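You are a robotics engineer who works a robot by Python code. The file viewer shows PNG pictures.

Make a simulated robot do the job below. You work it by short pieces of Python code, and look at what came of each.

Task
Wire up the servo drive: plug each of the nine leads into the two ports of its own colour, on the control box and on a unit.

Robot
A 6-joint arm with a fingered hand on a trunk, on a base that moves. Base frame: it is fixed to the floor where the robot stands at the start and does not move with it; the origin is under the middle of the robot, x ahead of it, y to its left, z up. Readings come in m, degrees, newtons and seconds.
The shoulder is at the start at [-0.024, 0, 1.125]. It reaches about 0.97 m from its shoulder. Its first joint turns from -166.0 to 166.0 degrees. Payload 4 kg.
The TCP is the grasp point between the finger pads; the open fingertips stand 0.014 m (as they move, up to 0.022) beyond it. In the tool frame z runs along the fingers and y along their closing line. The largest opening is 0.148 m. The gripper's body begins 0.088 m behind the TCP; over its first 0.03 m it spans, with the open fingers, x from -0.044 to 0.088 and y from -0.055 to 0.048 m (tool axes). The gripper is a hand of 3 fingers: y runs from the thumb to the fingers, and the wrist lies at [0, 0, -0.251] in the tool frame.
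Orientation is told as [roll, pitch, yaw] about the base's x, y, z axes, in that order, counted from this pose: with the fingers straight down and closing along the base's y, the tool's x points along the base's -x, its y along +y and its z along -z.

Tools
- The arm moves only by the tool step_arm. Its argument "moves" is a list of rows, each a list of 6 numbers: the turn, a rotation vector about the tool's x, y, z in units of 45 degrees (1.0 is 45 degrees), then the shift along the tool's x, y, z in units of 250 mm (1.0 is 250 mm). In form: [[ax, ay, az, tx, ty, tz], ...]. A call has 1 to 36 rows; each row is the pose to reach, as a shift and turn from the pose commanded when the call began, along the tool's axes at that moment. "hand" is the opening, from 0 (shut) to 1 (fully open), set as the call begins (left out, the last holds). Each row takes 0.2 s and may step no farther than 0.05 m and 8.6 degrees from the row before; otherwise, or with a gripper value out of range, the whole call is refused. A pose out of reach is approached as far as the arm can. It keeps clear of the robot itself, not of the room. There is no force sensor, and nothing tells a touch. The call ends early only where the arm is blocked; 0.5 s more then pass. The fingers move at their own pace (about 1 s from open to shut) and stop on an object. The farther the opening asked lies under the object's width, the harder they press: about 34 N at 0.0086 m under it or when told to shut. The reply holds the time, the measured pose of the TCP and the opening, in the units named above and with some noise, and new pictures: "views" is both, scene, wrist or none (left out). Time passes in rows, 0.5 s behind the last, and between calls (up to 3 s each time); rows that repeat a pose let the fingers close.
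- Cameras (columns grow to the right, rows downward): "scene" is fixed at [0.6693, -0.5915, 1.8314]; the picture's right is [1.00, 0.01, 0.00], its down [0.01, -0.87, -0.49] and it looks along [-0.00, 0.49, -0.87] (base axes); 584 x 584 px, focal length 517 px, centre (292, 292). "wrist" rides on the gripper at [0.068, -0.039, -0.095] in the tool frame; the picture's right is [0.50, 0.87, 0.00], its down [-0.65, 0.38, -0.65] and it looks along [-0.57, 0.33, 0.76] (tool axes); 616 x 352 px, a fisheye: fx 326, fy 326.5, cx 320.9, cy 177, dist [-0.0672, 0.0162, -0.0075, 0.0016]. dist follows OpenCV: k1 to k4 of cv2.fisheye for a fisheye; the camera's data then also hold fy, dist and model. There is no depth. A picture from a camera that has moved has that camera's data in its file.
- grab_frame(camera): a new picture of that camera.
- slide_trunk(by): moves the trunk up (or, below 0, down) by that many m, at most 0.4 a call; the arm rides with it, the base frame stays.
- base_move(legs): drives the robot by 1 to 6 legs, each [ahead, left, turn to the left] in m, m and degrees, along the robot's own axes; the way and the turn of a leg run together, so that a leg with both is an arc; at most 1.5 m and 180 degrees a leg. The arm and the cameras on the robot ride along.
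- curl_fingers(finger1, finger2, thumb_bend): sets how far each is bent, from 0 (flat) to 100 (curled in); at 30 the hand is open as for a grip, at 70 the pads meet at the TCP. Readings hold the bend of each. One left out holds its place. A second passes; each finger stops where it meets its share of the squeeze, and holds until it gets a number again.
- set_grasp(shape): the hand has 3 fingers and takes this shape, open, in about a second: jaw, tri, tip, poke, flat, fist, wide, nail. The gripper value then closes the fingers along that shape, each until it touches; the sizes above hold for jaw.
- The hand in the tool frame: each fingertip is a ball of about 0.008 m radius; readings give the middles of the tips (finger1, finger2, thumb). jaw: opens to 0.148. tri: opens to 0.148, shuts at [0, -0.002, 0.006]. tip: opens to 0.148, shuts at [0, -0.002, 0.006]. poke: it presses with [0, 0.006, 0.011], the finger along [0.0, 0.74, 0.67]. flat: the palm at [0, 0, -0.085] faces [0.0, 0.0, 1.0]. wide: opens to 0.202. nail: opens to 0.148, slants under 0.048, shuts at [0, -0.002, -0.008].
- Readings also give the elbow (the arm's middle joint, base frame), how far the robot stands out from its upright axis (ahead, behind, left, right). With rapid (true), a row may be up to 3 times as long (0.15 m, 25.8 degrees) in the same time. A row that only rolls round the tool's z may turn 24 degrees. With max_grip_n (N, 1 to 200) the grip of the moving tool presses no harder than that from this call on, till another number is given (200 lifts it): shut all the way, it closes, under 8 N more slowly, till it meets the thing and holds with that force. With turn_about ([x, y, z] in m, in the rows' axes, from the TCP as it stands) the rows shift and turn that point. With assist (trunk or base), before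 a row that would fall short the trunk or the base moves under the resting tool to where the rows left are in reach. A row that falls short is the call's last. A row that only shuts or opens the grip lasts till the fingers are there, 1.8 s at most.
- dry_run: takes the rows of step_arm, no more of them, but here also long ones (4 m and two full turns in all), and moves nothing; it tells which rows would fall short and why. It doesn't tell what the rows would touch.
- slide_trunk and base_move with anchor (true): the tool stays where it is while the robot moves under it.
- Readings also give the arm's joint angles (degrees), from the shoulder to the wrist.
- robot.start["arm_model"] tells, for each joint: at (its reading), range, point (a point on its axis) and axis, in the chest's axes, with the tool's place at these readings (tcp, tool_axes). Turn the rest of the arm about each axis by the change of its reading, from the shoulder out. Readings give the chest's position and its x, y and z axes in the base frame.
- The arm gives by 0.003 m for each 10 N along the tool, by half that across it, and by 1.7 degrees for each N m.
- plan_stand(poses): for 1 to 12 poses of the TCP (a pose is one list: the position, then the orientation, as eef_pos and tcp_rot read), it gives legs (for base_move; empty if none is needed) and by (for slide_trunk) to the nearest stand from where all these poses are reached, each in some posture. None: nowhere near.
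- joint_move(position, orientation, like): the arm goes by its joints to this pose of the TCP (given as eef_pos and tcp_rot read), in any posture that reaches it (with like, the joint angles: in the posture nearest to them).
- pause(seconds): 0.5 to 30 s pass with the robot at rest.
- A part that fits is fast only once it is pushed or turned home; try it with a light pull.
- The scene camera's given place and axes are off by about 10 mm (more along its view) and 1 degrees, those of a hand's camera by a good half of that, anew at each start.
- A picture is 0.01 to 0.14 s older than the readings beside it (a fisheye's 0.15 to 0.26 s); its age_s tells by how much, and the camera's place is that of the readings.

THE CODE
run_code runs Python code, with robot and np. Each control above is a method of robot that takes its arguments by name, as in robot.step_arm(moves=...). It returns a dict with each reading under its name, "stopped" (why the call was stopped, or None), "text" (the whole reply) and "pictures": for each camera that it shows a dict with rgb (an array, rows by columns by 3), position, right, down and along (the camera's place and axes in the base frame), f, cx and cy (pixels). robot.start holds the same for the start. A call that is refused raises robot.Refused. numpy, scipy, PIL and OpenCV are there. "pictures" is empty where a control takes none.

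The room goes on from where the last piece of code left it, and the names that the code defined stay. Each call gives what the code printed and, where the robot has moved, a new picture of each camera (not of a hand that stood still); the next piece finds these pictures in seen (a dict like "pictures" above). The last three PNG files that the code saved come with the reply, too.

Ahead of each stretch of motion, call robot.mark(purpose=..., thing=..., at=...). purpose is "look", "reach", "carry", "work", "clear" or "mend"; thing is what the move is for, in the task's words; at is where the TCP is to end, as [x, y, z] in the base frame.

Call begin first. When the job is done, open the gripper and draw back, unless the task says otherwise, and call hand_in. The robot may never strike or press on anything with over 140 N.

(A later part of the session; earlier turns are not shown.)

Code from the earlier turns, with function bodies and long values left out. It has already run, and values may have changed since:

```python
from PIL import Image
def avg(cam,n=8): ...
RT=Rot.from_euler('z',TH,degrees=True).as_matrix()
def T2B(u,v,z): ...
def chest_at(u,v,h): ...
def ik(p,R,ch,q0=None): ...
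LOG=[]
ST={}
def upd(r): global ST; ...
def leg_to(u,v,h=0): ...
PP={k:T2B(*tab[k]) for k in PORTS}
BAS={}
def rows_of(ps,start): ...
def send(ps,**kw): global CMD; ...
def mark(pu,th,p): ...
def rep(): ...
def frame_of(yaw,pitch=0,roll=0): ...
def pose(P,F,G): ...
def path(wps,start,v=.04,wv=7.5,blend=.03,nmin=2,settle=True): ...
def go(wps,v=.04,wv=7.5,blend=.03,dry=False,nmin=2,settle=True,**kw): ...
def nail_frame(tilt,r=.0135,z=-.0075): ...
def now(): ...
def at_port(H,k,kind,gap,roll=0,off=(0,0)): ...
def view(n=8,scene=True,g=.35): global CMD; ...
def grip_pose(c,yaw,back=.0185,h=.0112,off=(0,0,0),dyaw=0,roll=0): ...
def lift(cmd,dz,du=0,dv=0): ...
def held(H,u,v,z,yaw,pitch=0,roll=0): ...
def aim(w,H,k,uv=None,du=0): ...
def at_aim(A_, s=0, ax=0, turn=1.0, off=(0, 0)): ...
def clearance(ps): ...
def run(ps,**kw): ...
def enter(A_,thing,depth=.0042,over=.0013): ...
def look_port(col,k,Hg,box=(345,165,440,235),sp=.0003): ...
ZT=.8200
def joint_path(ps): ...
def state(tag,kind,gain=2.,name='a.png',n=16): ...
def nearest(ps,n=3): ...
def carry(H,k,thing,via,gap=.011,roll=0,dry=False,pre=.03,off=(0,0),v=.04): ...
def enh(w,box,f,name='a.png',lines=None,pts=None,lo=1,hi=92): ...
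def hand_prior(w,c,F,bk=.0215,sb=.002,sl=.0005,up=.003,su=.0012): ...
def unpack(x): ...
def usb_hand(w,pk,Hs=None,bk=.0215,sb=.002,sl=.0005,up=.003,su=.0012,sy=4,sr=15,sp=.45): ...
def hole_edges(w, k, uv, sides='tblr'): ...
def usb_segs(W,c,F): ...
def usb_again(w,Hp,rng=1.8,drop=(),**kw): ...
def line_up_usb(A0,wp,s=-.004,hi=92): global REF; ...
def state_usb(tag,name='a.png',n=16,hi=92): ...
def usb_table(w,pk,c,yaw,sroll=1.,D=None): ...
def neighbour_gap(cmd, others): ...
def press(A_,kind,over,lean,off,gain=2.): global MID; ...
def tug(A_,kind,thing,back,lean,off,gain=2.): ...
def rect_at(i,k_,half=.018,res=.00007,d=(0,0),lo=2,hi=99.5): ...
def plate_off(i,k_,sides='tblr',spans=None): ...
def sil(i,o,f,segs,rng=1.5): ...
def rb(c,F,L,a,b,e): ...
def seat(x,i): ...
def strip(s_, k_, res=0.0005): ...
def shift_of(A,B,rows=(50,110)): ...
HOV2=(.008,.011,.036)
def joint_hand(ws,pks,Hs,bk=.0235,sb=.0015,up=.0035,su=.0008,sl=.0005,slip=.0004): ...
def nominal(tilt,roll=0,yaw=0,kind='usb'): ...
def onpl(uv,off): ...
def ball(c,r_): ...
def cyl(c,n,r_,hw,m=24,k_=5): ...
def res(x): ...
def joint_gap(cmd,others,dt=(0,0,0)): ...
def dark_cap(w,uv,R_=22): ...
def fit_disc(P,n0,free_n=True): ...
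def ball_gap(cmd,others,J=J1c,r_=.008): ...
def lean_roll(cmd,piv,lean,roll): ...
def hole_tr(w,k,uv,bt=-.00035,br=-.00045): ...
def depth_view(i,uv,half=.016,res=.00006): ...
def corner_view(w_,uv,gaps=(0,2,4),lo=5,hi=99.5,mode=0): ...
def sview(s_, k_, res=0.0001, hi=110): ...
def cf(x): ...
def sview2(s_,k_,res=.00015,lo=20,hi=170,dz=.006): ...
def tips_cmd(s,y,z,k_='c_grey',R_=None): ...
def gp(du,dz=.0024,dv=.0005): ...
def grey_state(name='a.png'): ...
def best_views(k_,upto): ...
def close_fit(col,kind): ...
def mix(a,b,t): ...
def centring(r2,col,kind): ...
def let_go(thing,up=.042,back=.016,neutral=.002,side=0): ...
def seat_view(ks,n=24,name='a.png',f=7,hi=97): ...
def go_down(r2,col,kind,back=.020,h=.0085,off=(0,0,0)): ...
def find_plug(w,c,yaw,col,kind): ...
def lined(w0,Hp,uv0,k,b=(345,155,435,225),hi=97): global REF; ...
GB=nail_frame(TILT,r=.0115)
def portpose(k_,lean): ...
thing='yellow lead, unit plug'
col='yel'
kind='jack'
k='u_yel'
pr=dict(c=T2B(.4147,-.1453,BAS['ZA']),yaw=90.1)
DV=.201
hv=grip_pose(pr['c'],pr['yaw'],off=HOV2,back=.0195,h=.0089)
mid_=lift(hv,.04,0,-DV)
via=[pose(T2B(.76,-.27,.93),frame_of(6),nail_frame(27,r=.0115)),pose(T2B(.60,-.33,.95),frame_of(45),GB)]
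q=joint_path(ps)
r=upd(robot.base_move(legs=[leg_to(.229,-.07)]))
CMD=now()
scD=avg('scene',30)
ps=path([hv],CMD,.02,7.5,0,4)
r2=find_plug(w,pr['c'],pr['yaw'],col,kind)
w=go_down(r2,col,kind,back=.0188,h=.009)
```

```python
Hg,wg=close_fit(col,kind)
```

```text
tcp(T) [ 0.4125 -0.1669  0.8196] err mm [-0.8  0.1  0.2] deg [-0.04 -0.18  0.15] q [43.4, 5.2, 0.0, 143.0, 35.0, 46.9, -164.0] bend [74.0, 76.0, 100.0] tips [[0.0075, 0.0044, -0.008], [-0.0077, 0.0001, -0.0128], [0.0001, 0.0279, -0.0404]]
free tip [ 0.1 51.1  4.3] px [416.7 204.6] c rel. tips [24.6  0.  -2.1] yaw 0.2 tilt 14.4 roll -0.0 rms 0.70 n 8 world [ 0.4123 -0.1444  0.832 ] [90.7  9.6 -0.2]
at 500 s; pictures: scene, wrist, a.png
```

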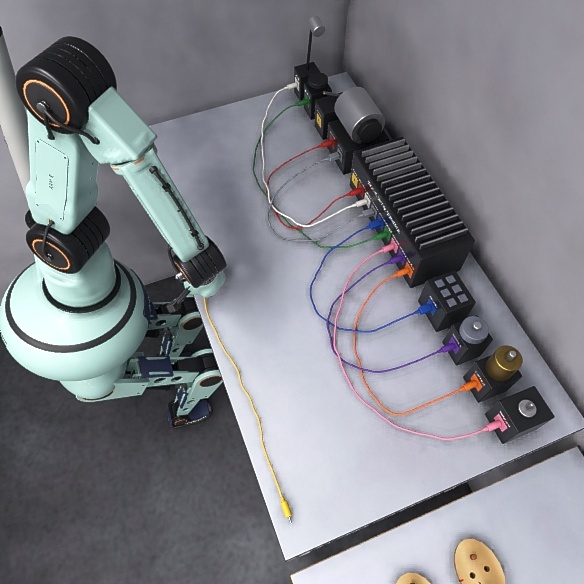

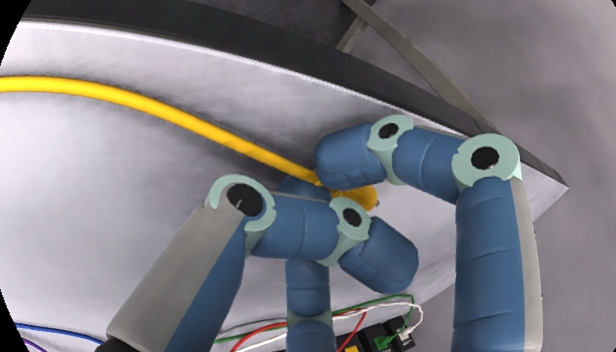

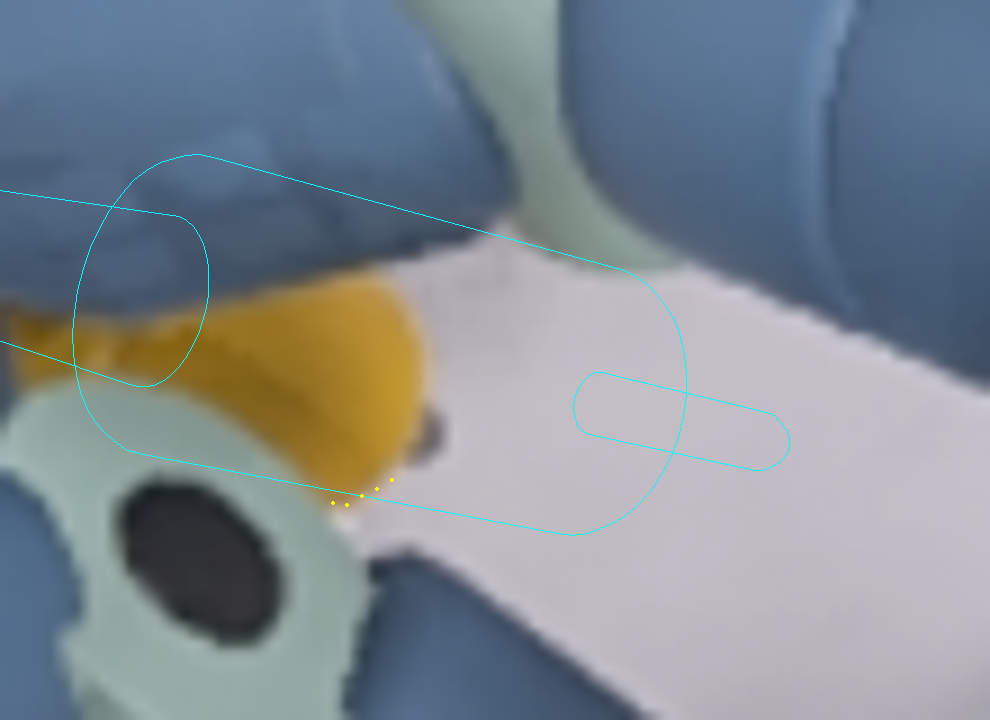

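```python
mark('carry',thing,PP[k]-.035*RT[:,0]); send([lift(CMD,.003),lift(CMD,.007),lift(CMD,.008)]); rep()
vi,w,sc=view(14,False,None); enh(w,(270,130,440,235),7,'a.png')
```

```text
tcp(T) [ 0.4122 -0.1678  0.8277] err mm [-1.1 -0.8  0.3] deg [-0.02 -0.14  0.12] q [43.8, 3.9, 0.0, 142.8, 34.1, 48.2, -163.1] bend [74.0, 76.0, 100.0] tips [[0.0083, 0.0036, -0.0093], [-0.008, -0.0012, -0.0125], [0.0001, 0.0279, -0.0404]]
at 501 s; pictures: scene, wrist, a.png
```

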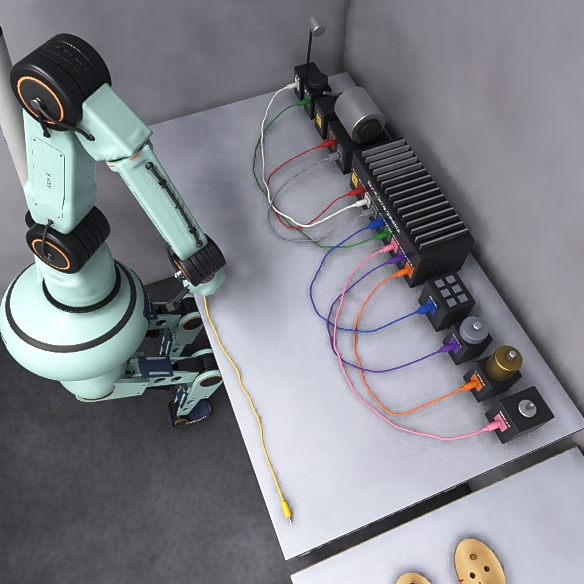

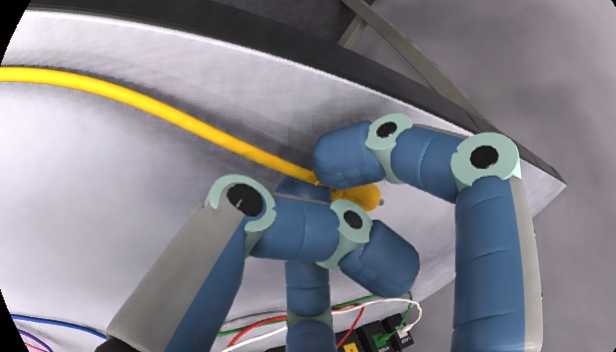

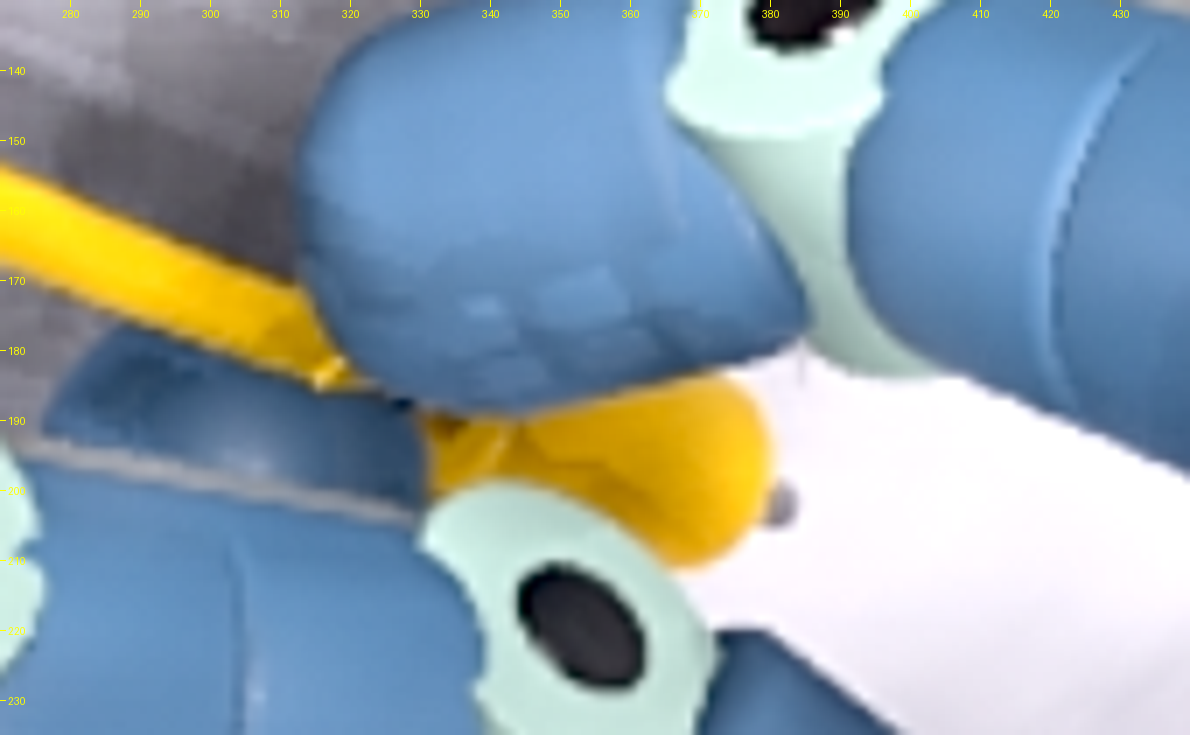

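```python
mark('mend',thing,CMD[0]); upd(robot.curl_fingers(finger1=100)); rep()
vi,w,sc=view(14,False,None); enh(w,(270,130,440,235),7,'a.png')
```

```text
tcp(T) [ 0.4122 -0.1676  0.8277] err mm [-1.1 -0.6  0.3] deg [-0.01 -0.18  0.12] q [43.8, 3.9, 0.0, 142.8, 34.1, 48.3, -163.1] bend [74.0, 75.0, 100.0] tips [[0.0069, 0.0035, -0.0062], [-0.0088, -0.0005, -0.0114], [0.0001, 0.0279, -0.0404]]
at 502 s; pictures: scene, wrist, a.png
```

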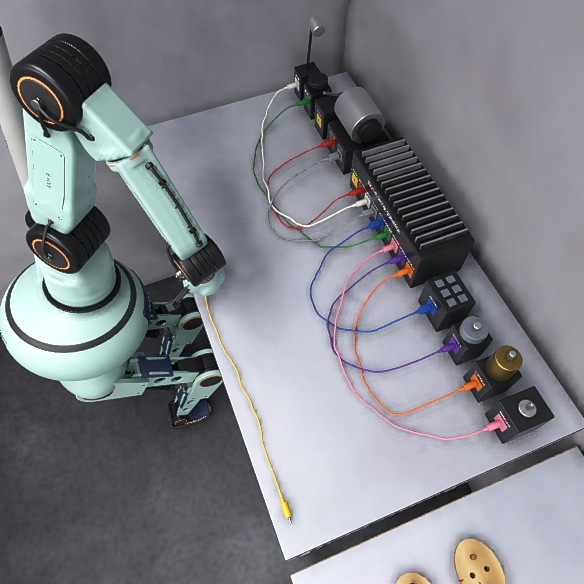

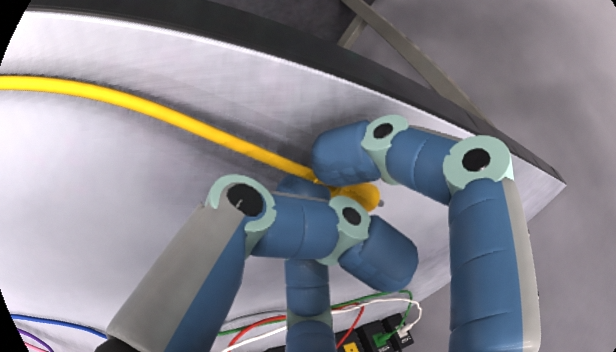

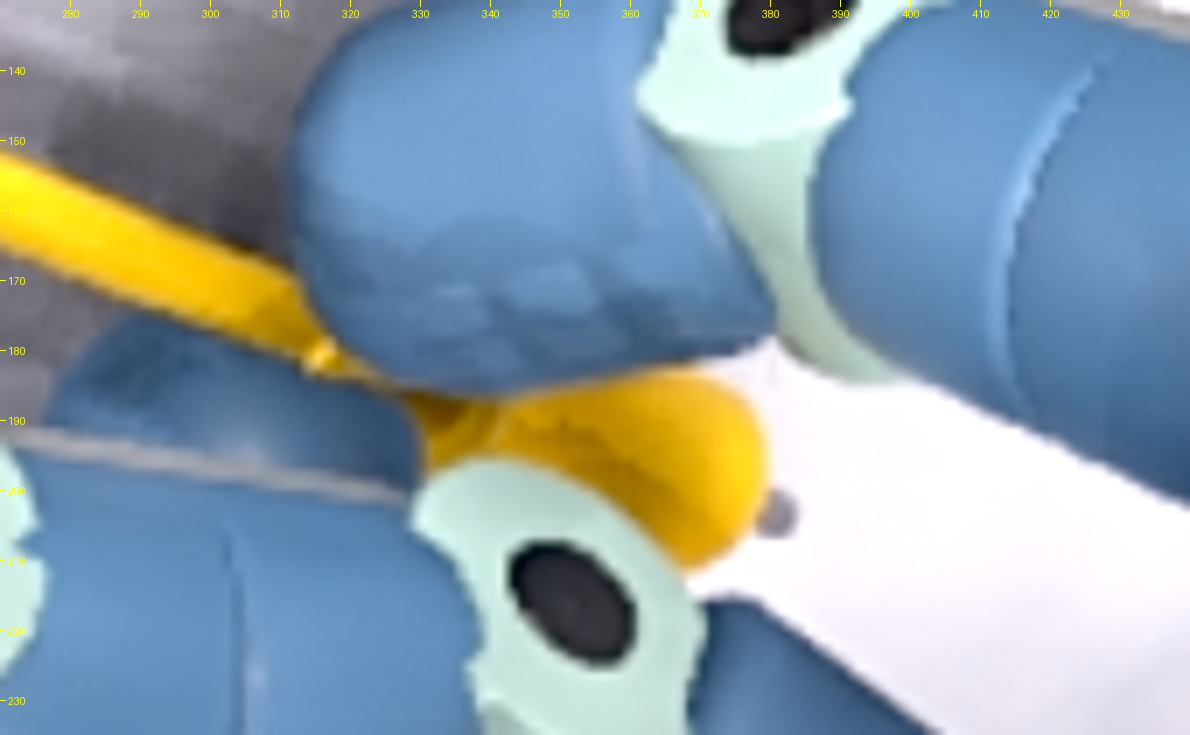

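```python
g=grip_pose(T2B(.468,-.045,.8262),86,back=.019,h=.0108); ps=path([lift(CMD,.016,.006,.015),lift(g,.022,-.012,-.02),g],CMD,.035,7,.015); clearance(ps); joint_path(ps); mark('mend',thing,g[0]); run(ps)
p,R=CMD; mid=np.array(ST['fingertips'][:2]).mean(0); yl=68.; pr=dict(c=np.r_[(p+R@mid+frame_of(yl)[:,0]*.010)[:2],BAS['ZA']],yaw=yl)
hv=grip_pose(pr['c'],pr['yaw'],off=HOV2,back=.0195,h=.0089)
n0=CMD; up_=lift(n0,.036); ps=[lift(n0,.0015),lift(n0,.009),lift(n0,.023),mix(up_,hv,.2),mix(up_,hv,.5),mix(up_,hv,.8),mix(up_,hv,.96),hv]
send(ps,hand=.15,max_grip_n=21); upd(robot.curl_fingers(thumb_bend=100)); rep()
vi,w,sc=view(16); r2=find_plug(w,pr['c'],yl,col,kind)
```

```text
clear: box 0.315 table 0.004 wall 0.455 rows 8
min |j5| 40 max step [6. 3. 1. 3. 3. 5.] range [  21.   -2.  143.   34.   40. -161.] [  43.    3.  145.   45.   50. -146.] err 0.0
tcp(T) [ 0.4611 -0.0678  0.8576] err mm [5.5 0.8 1.8] deg [0.04 0.26 8.98] q [22.8, -6.9, 0.0, 146.5, 43.2, 43.2, -135.0] bend [70.0, 70.0, 94.0] tips [[0.0169, 0.0092, -0.0078], [-0.0161, 0.0099, -0.0076], [-0.0003, 0.0225, -0.0352]]
[ 0.4667 -0.0618  0.8261] 71.1 126 0.4
at 506 s; pictures: scene, wrist, a.png
```

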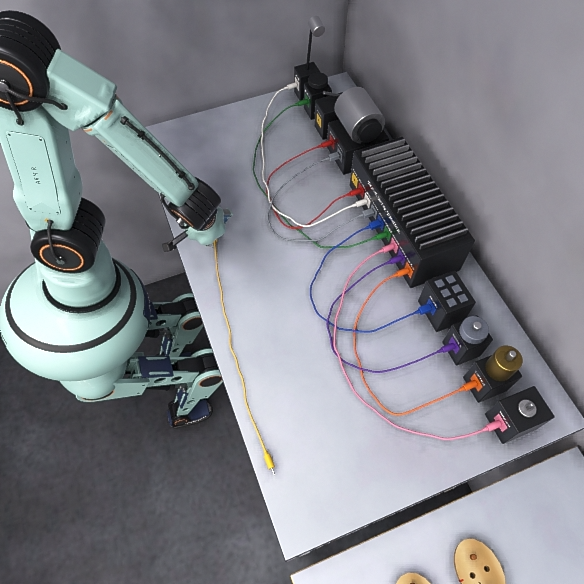

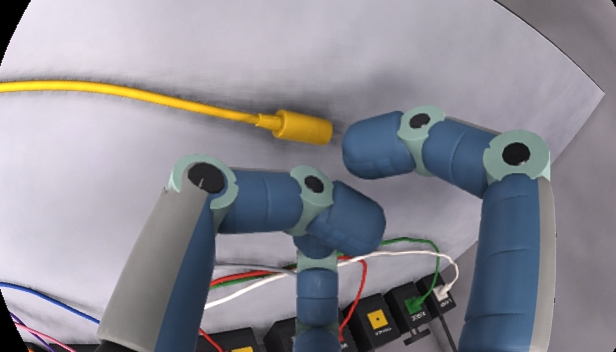

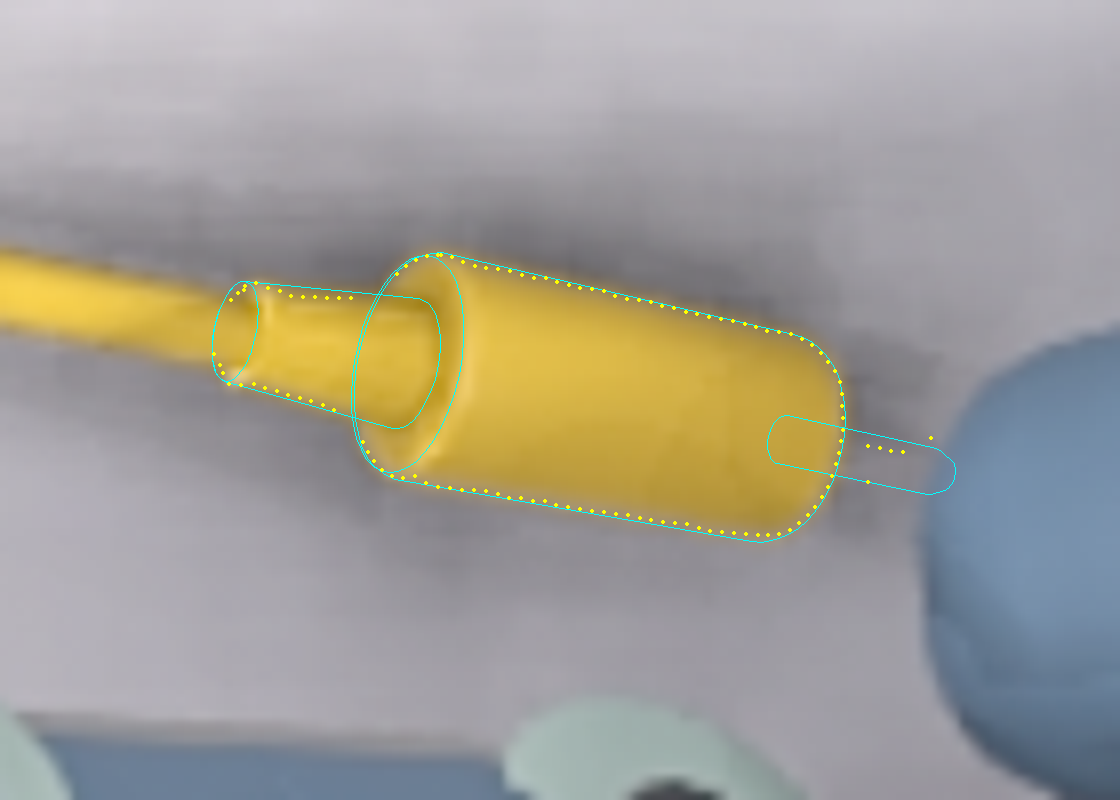

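```python
print([ (s_['stopped']) for s_ in LOG[-3:]]); CMD=now(); vi,w,sc=view(16,True,None); r2=find_plug(w,r2['c'],r2['yaw']+5,col,kind)
g=grip_pose(r2['c'],r2['yaw'],back=.018,h=.0095)
for bu,bv in((.229,-.07),(.229,-.03),(.229,0.),(.21,-.03)):
    ch=chest_at(bu,bv,0); q,e=ik(g[0],g[1],ch,np.array([20,0,140,40,40,-140.])); print(bu,bv,q.round(0),round(e*1000,1))
print(robot.dry_run(moves=rows_of([lift(g,.012),g],CMD))['text'][:600])
```

```text
[None, None, None]
[ 0.4705 -0.0597  0.8262] 77.1 123 0.31
0.229 -0.07 [  25.    1.  147.   49.   39. -145.] 0.0
0.229 -0.03 [  32.    3.  144.   46.   42. -149.] 0.0
0.229 0.0 [  37.    6.  141.   43.   44. -151.] 0.0
0.21 -0.03 [  31.    5.  141.   45.   42. -146.] 0.0
every row is in reach
fingertips at the last pose, as now bent (base frame): [[0.445, 0.104, 0.831], [0.477, 0.11, 0.831], [0.461, 0.108, 0.862]]
at 506 s; pictures: scene, wrist, a.png
```

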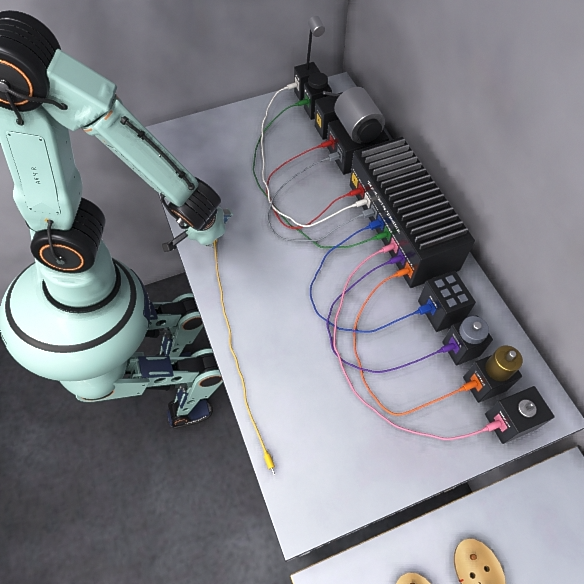

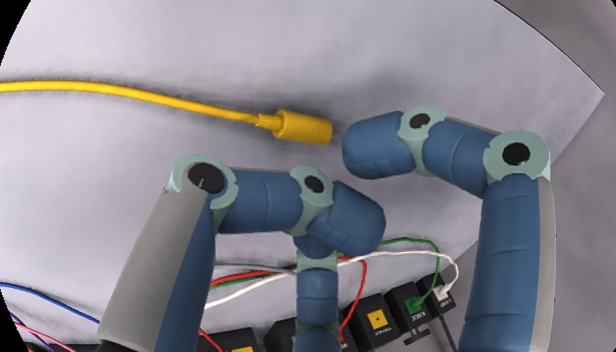

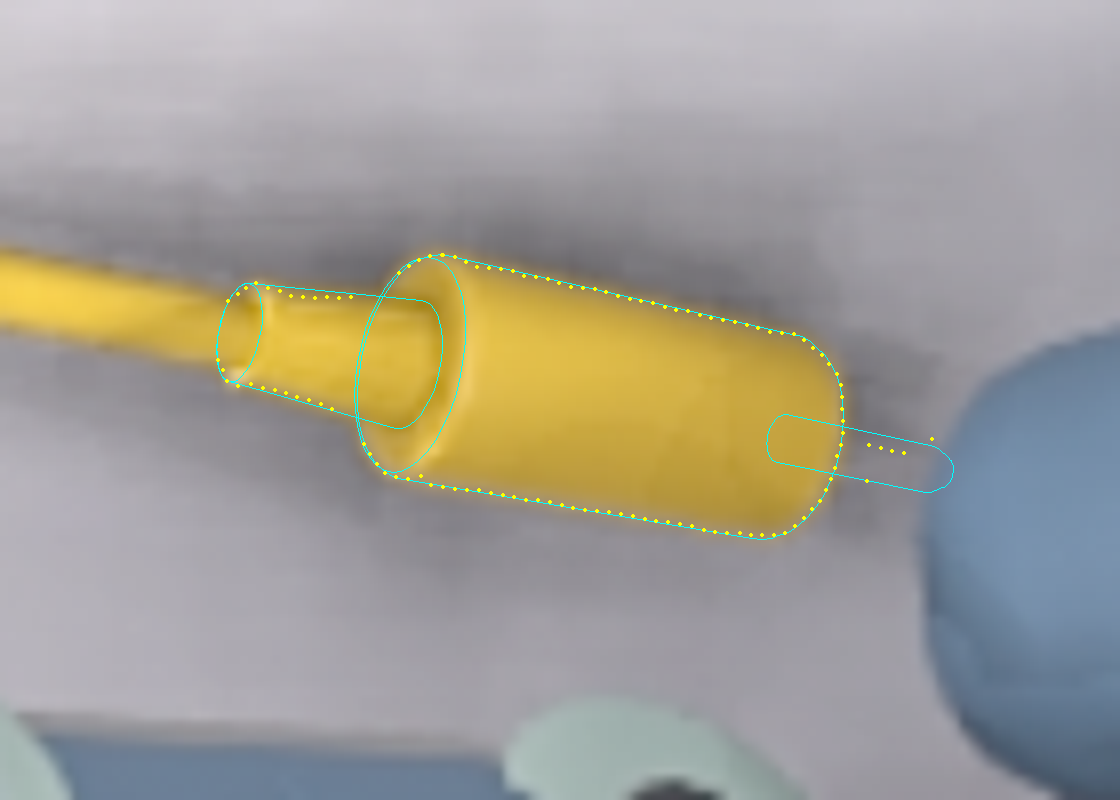

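```python
print((np.array([[0.445,0.104,0.831],[0.477,0.11,0.831]])@RT).mean(0).round(4),((g[0]+g[1]@[0,.0096,-.0077])@RT).round(4))
mark('reach',thing,g[0]); w=go_down(r2,col,kind,back=.018,h=.0095)
```

```text
[ 0.4674 -0.0744  0.831 ] [ 0.4672 -0.0739  0.8312]
tcp(T) [ 0.4673 -0.0798  0.8205] err mm [ 0.9 -0.2  0.1] deg [-0.   -0.13 -0.07] q [24.2, 0.8, 0.0, 146.8, 50.1, 38.0, -145.4] bend [70.0, 70.0, 100.0] tips [[0.0169, 0.0092, -0.0078], [-0.0161, 0.0099, -0.0076], [-0.0001, 0.028, -0.0403]]
boot rel. contact point [-1.   0.5 -4. ]
at 509 s; pictures: scene, wrist, a.png
```

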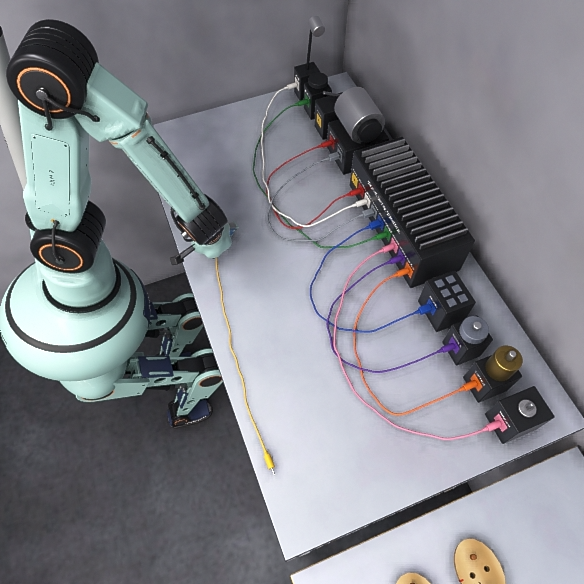

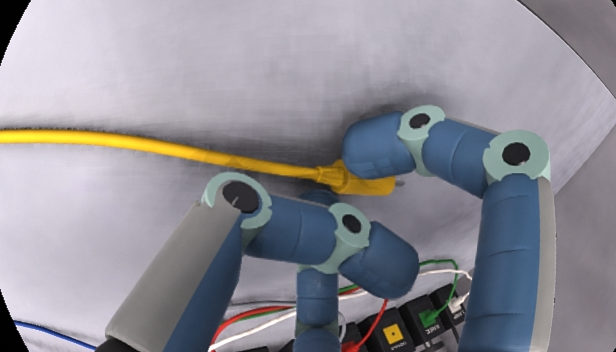

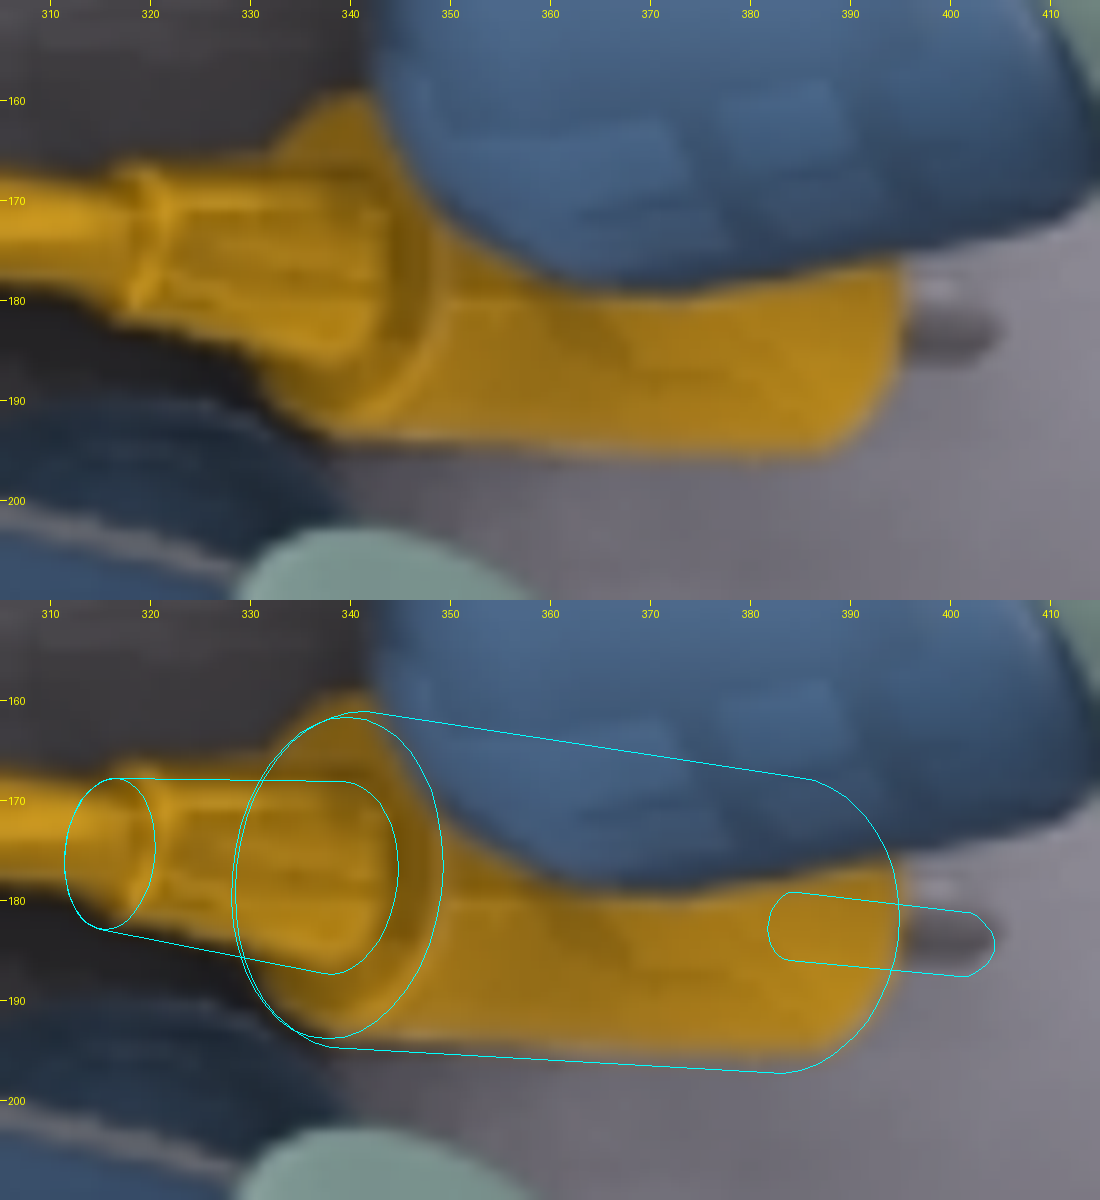

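```python
F=frame_of(r2['yaw']); send([(CMD[0]+F@np.array([.0002,.001,-.0003]),CMD[1])]); rep(); Hg,wg=close_fit(col,kind)
```

```text
tcp(T) [ 0.4671 -0.0798  0.8195] err mm [ 1.6 -0.7 -0.6] deg [ 0.09  0.37 -0.12] q [24.1, 1.2, 0.0, 146.5, 49.6, 38.2, -144.9] bend [70.0, 70.0, 100.0] tips [[0.0169, 0.0092, -0.0078], [-0.0161, 0.0099, -0.0076], [0.0002, 0.028, -0.0413]]
tcp(T) [ 0.4671 -0.0798  0.8195] err mm [ 1.6 -0.7 -0.6] deg [ 0.09  0.37 -0.12] q [24.1, 1.2, 0.0, 146.5, 49.6, 38.2, -144.9] bend [76.0, 77.0, 100.0] tips [[0.0092, 0.0019, -0.0147], [-0.0077, 0.0021, -0.015], [-0.0003, 0.0279, -0.0395]]
free tip [ 0.4 42.8  5.9] px [403.  195.2] c rel. tips [19.3 -0.  -3.3] yaw -0.4 tilt 22.8 roll 0.0 rms 0.34 n 50 world [ 0.4701 -0.0649  0.831 ] [76.6  1.2  0.3]
at 511 s; pictures: scene, wrist, a.png
```

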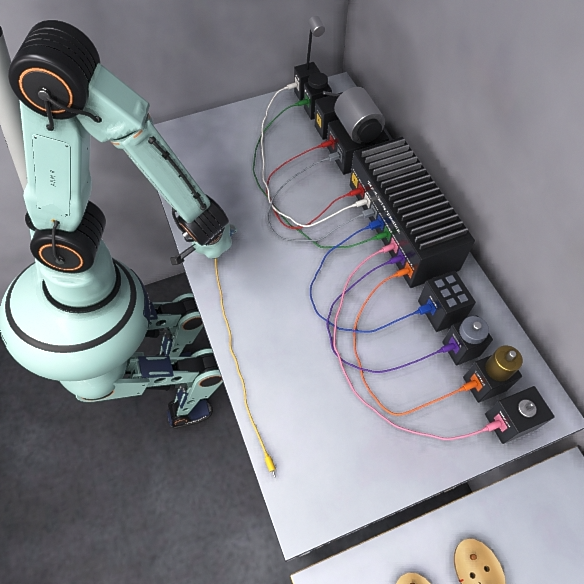

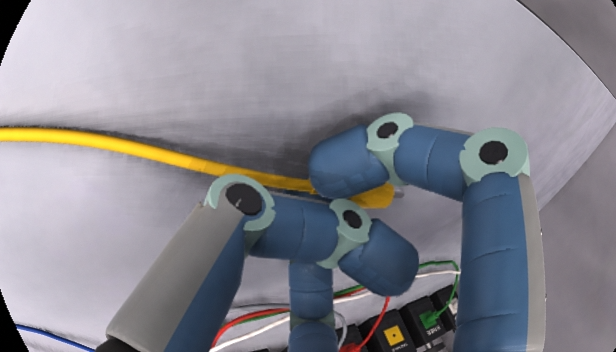

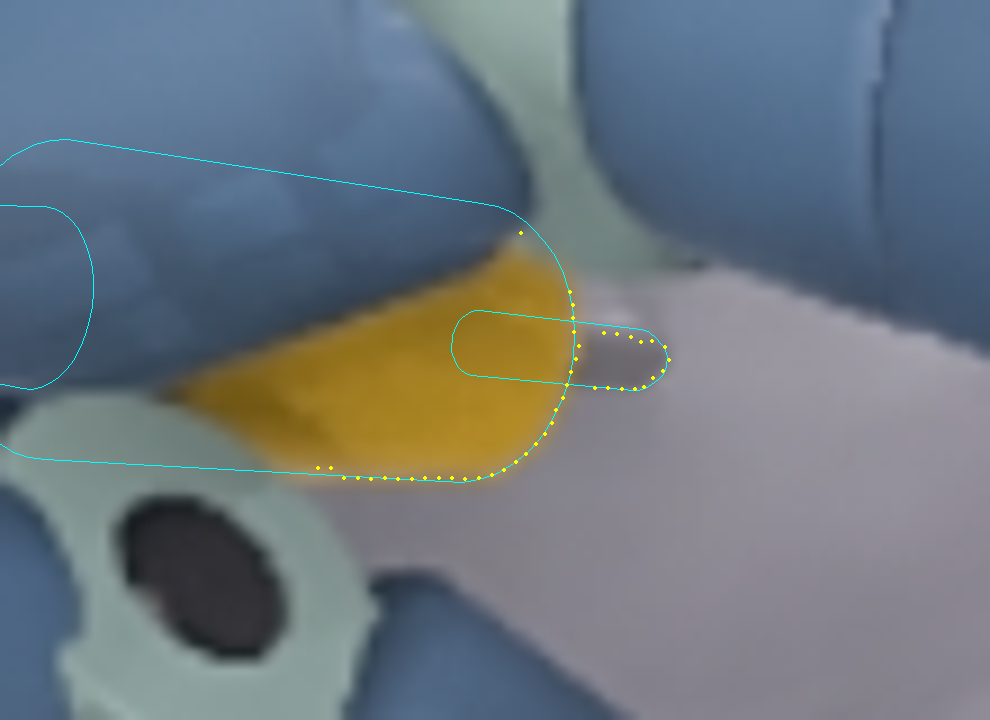

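```python
via=[(.488,-.035,.045,77),(.555,.05,.09,56),(.66,.14,.10,20),(.752,.169,.068,0)]
wps=[held(Hg,q[0],q[1],ZT+q[2],q[3]) for q in via]+[at_port(Hg,k,kind,.030,off=(0,.003)),at_port(Hg,k,kind,.012)]
q=joint_path(path(wps,CMD,.04,7.5,.025)); print(q[:4].round(1)); carry(Hg,k,thing,via,gap=.012,pre=.030,dry=True)
if q[1:,2].max()<146.9:
    carry(Hg,k,thing,via,gap=.012,pre=.030); H,A0,w,sc=look_port(col,k,Hg)
```

```text
min |j5| 21 max step [ 7.  6.  8. 14.  4. 23.] range [ -29.   -9.   91.  -30.   21. -142.] [ 22.  28. 146.  49.  39.  50.] err 0.0
[[  22.4   -0.5  146.4   48.5   38.4 -141.9    0. ]
 [  17.9   -3.8  144.7   44.6   39.4 -132.6    0. ]
 [  10.9   -6.7  143.    43.2   37.7 -118.6    0. ]
 [   3.4   -8.4  141.1   41.3   34.2 -102.6    0. ]]
clear: box 0.034 table 0.010 wall 0.154 rows 17
every row is in reach
fingertips at the last pose, as now bent (base frame): [[0.66, 0.459, 0.866], [0.667, 0.443, 0.866], [0.677, 0.456, 0.898]]
clear: box 0.034 table 0.010 wall 0.154 rows 17
tcp(T) [0.787  0.1681 0.8511] err mm [-0.4 -0.8 -1. ] deg [ 0.07 -0.11 -0.23] q [-26.9, 27.7, 0.0, 90.7, -27.5, 33.3, 46.1] bend [77.0, 77.0, 100.0] tips [[0.0092, 0.0019, -0.0147], [-0.0077, 0.0021, -0.015], [-0.0003, 0.0279, -0.0395]]
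['c_yel 0.82 [1.1 0.3]', 'u_yel 0.77 [1.2 0.2]']
cost 197.5 n 723 CW [ 0.0012  0.0014  0.0031 -0.0001  0.0031 -0.003 ] sd [0.0002 0.0006 0.0006 0.0006 0.0007 0.0006]
  TH 22.20 U0 0.8411 ZP 0.8633 ZA 0.8254 [0.0024 0.0008 0.0007 0.0008] stand [-0.0016 -0.0031  0.0017  0.0046 -0.0043  0.0089 -0.0009 -0.0006 -0.0024
 -0.0001 -0.0005 -0.0016] intr [-0.  0.  0.] HS 0.01461 pitch 0.03501
port tip [ 1.  43.3  5.3] px [404.9 195.6] c rel. tips [19.5 -0.1 -2.8] yaw 0.5 tilt 22.5 roll 0.0 rms 0.36 n 45 world [0.8031 0.1683 0.8635] [0.8 0.4 0. ]
port tip [ 1.  43.3  5.3] px [404.9 195.6] c rel. tips [19.5 -0.1 -2.8] yaw 0.5 tilt 22.5 roll 0.0 rms 0.35 n 45 world [0.8031 0.1683 0.8635] [0.8 0.4 0. ]
free tip [ 1.1 43.1  5.4] px [404.5 195.1] c rel. tips [19.4 -0.  -2.1] yaw 0.5 tilt 23.7 roll 0.0 rms 0.29 n 46 world [0.8029 0.1684 0.8639] [ 0.7 -0.8  0. ]
hole px [421.4 195.4] score 1.00 map off [0.  0.  0.3] tip-hole [-11.67  -1.07   0.1 ] ray [ 0.82 -0.42 -0.4 ]
score 0.77412134
at 515 s; pictures: scene, wrist, a.png
```

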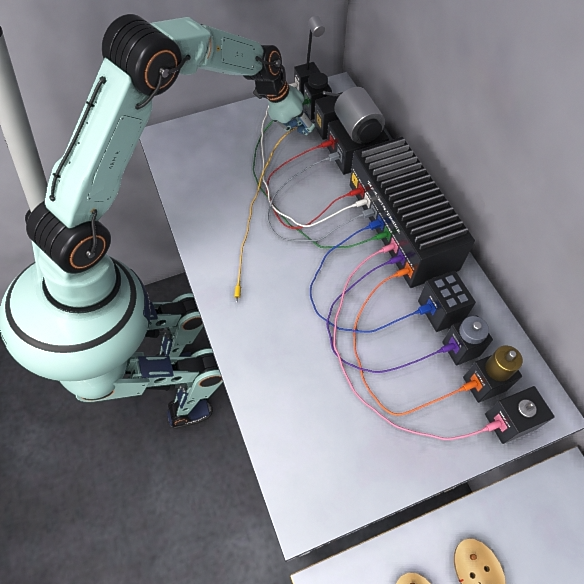

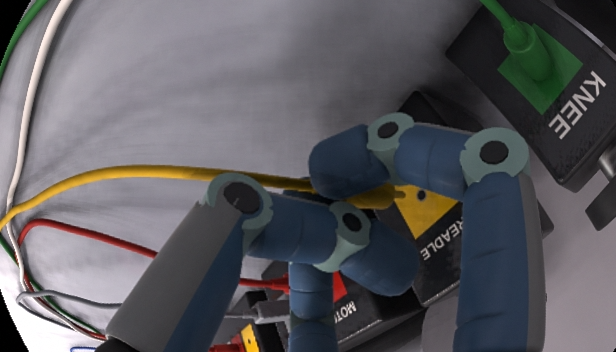

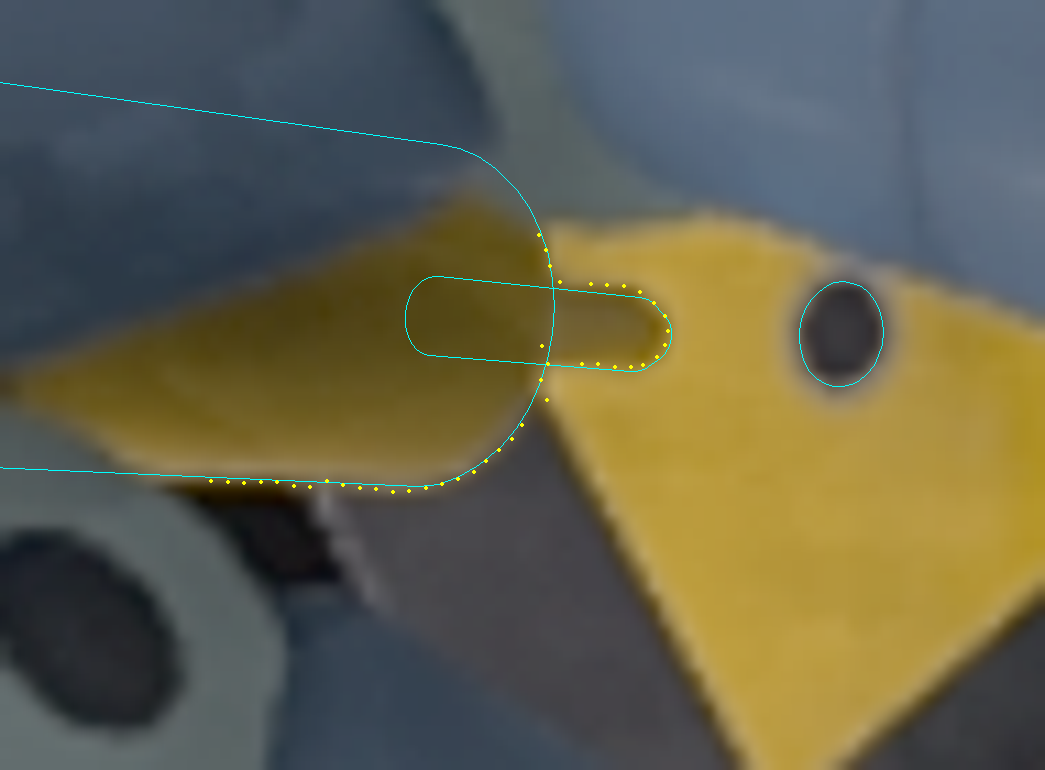

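```python
w0=w; go([at_aim(A0,-.004)],v=.005,wv=3,nmin=4); A1,w=lined(w0,H,A0['uv'],k,b=(360,165,440,225)); nearest([at_aim(A1,0,.0134)],3)
```

```text
tcp(T) [0.797  0.1701 0.8539] err mm [ 1.2 -0.6  0.3] deg [ 0.19 -0.14  0.18] q [-26.7, 28.9, 0.0, 87.6, -25.7, 35.1, 44.5] bend [77.0, 77.0, 100.0] tips [[0.0092, 0.0019, -0.0147], [-0.0077, 0.0021, -0.015], [-0.0003, 0.0279, -0.0395]]
track 0.94 [-1.04  0.74] [403.32 196.76]
hole px [403.3 196.8] score 1.00 map off [ 0. -1.  1.] tip-hole [-2.06  2.22  1.27] ray [ 0.78 -0.46 -0.43]
[([0.034, 0.02, -0.02, 0.009], 'gap 0.0095 h 0.049'), ([0.048, 0.027, -0.043, 0.011], 'gap 0.0096 h 0.071'), ([0.0, 0.028, -0.039, 0.009], 'gap 0.0098 h 0.070')]
at 517 s; pictures: scene, wrist, a.png
```

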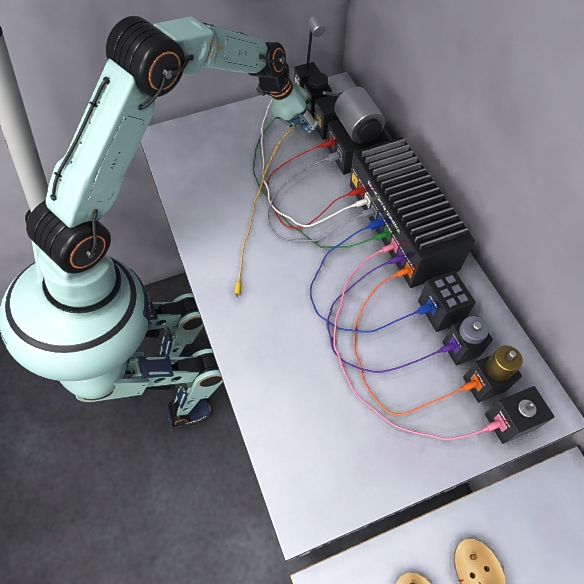

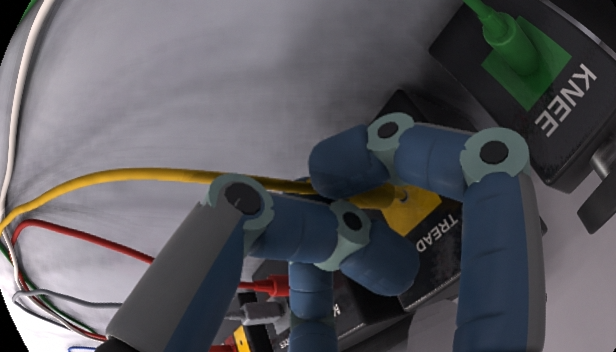

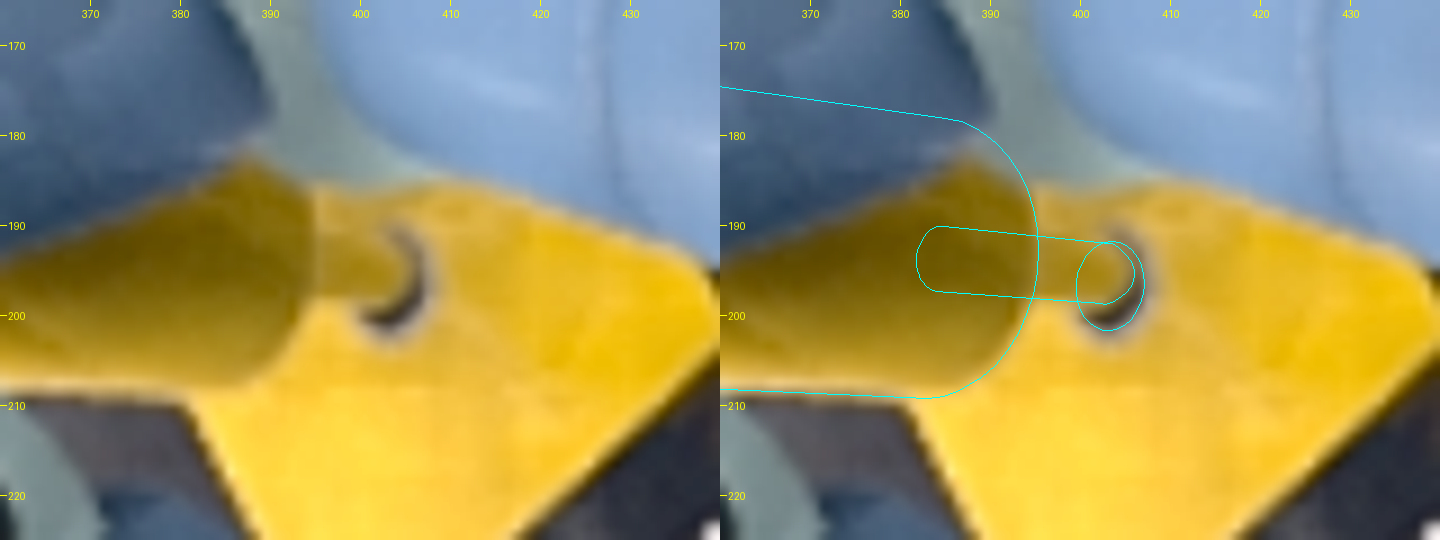

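```python
A1=aim(w,H,k,A1['uv']+[0,.6]); enter(A1,thing,depth=.0058); w,sc,uv=state('entered',kind,2.)
```

```text
hole px [403.3 197.4] score 1.00 map off [ 0.  -1.2  1.3] tip-hole [-2.06  2.37  1.06] ray [ 0.78 -0.46 -0.42]
tcp(T) [0.8039 0.1678 0.8521] err mm [-0.  -0.5 -0.4] deg [-0.39  0.05 -0.1 ] q [-26.4, 30.1, 0.0, 85.8, -25.6, 36.3, 44.2] bend [77.0, 77.0, 100.0] tips [[0.0093, 0.0017, -0.0163], [-0.0081, 0.0005, -0.0162], [-0.0003, 0.0279, -0.0395]]
track 0.92 [ 0.38 -1.  ] [398.65 193.44]
entered flush centre rel. tips [29.4  0.5 -4.2]
at 518 s; pictures: scene, wrist, a.png
```

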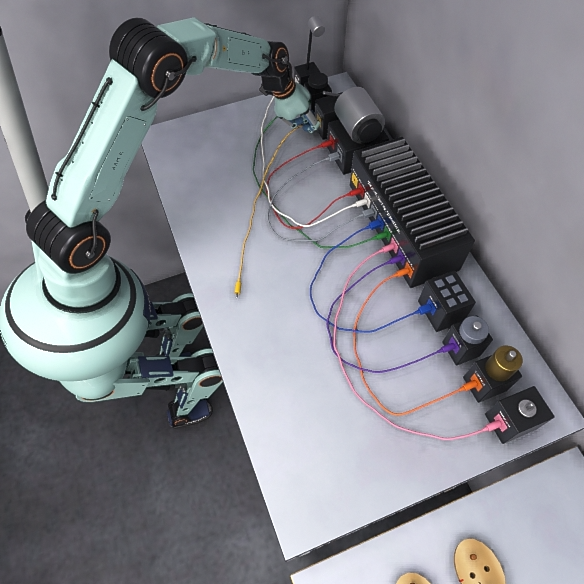

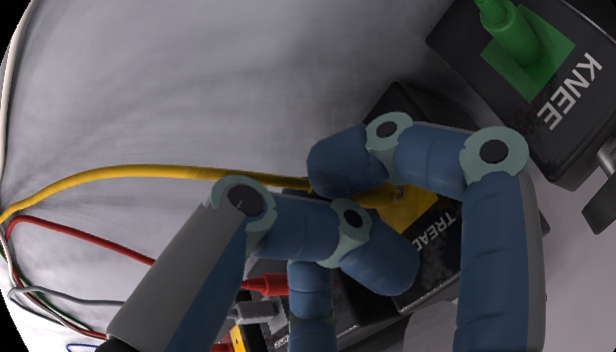

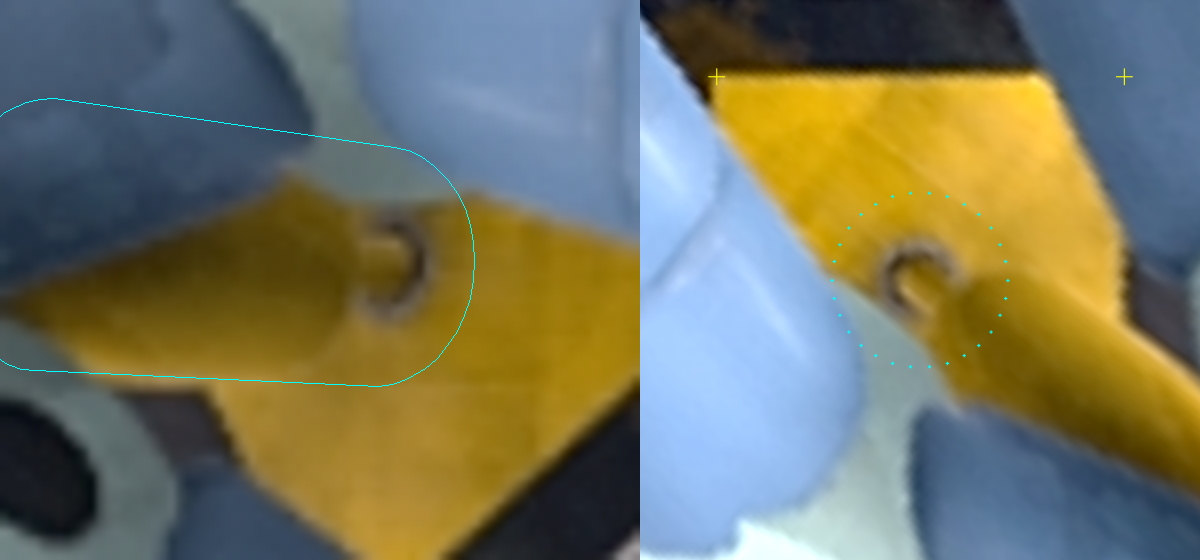

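```python
w,sc,uv=press(A1,kind,.0108,6,(.0006,-.0006),2.)
```

```text
tcp(T) [0.8194 0.1683 0.8514] err mm [-4.1 -0.7 -1.2] deg [-0.2   0.18 -0.04] q [-26.6, 30.2, 0.0, 87.7, -34.7, 30.7, 52.4] bend [78.0, 79.0, 100.0] tips [[0.0086, -0.0027, -0.0176], [-0.0073, -0.0024, -0.0179], [-0.0003, 0.0279, -0.0395]]
track 0.77 [ 0.02 -1.76] [371.07 188.08]
pressed flush centre rel. tips [19.3 -0.5 -3.2]
[([0.034, 0.02, -0.02, 0.009], 'gap 0.0040 h 0.049'), ([-0.034, 0.02, -0.02, 0.009], 'gap 0.0049 h 0.050')]
at 521 s; pictures: scene, wrist, a.png
```

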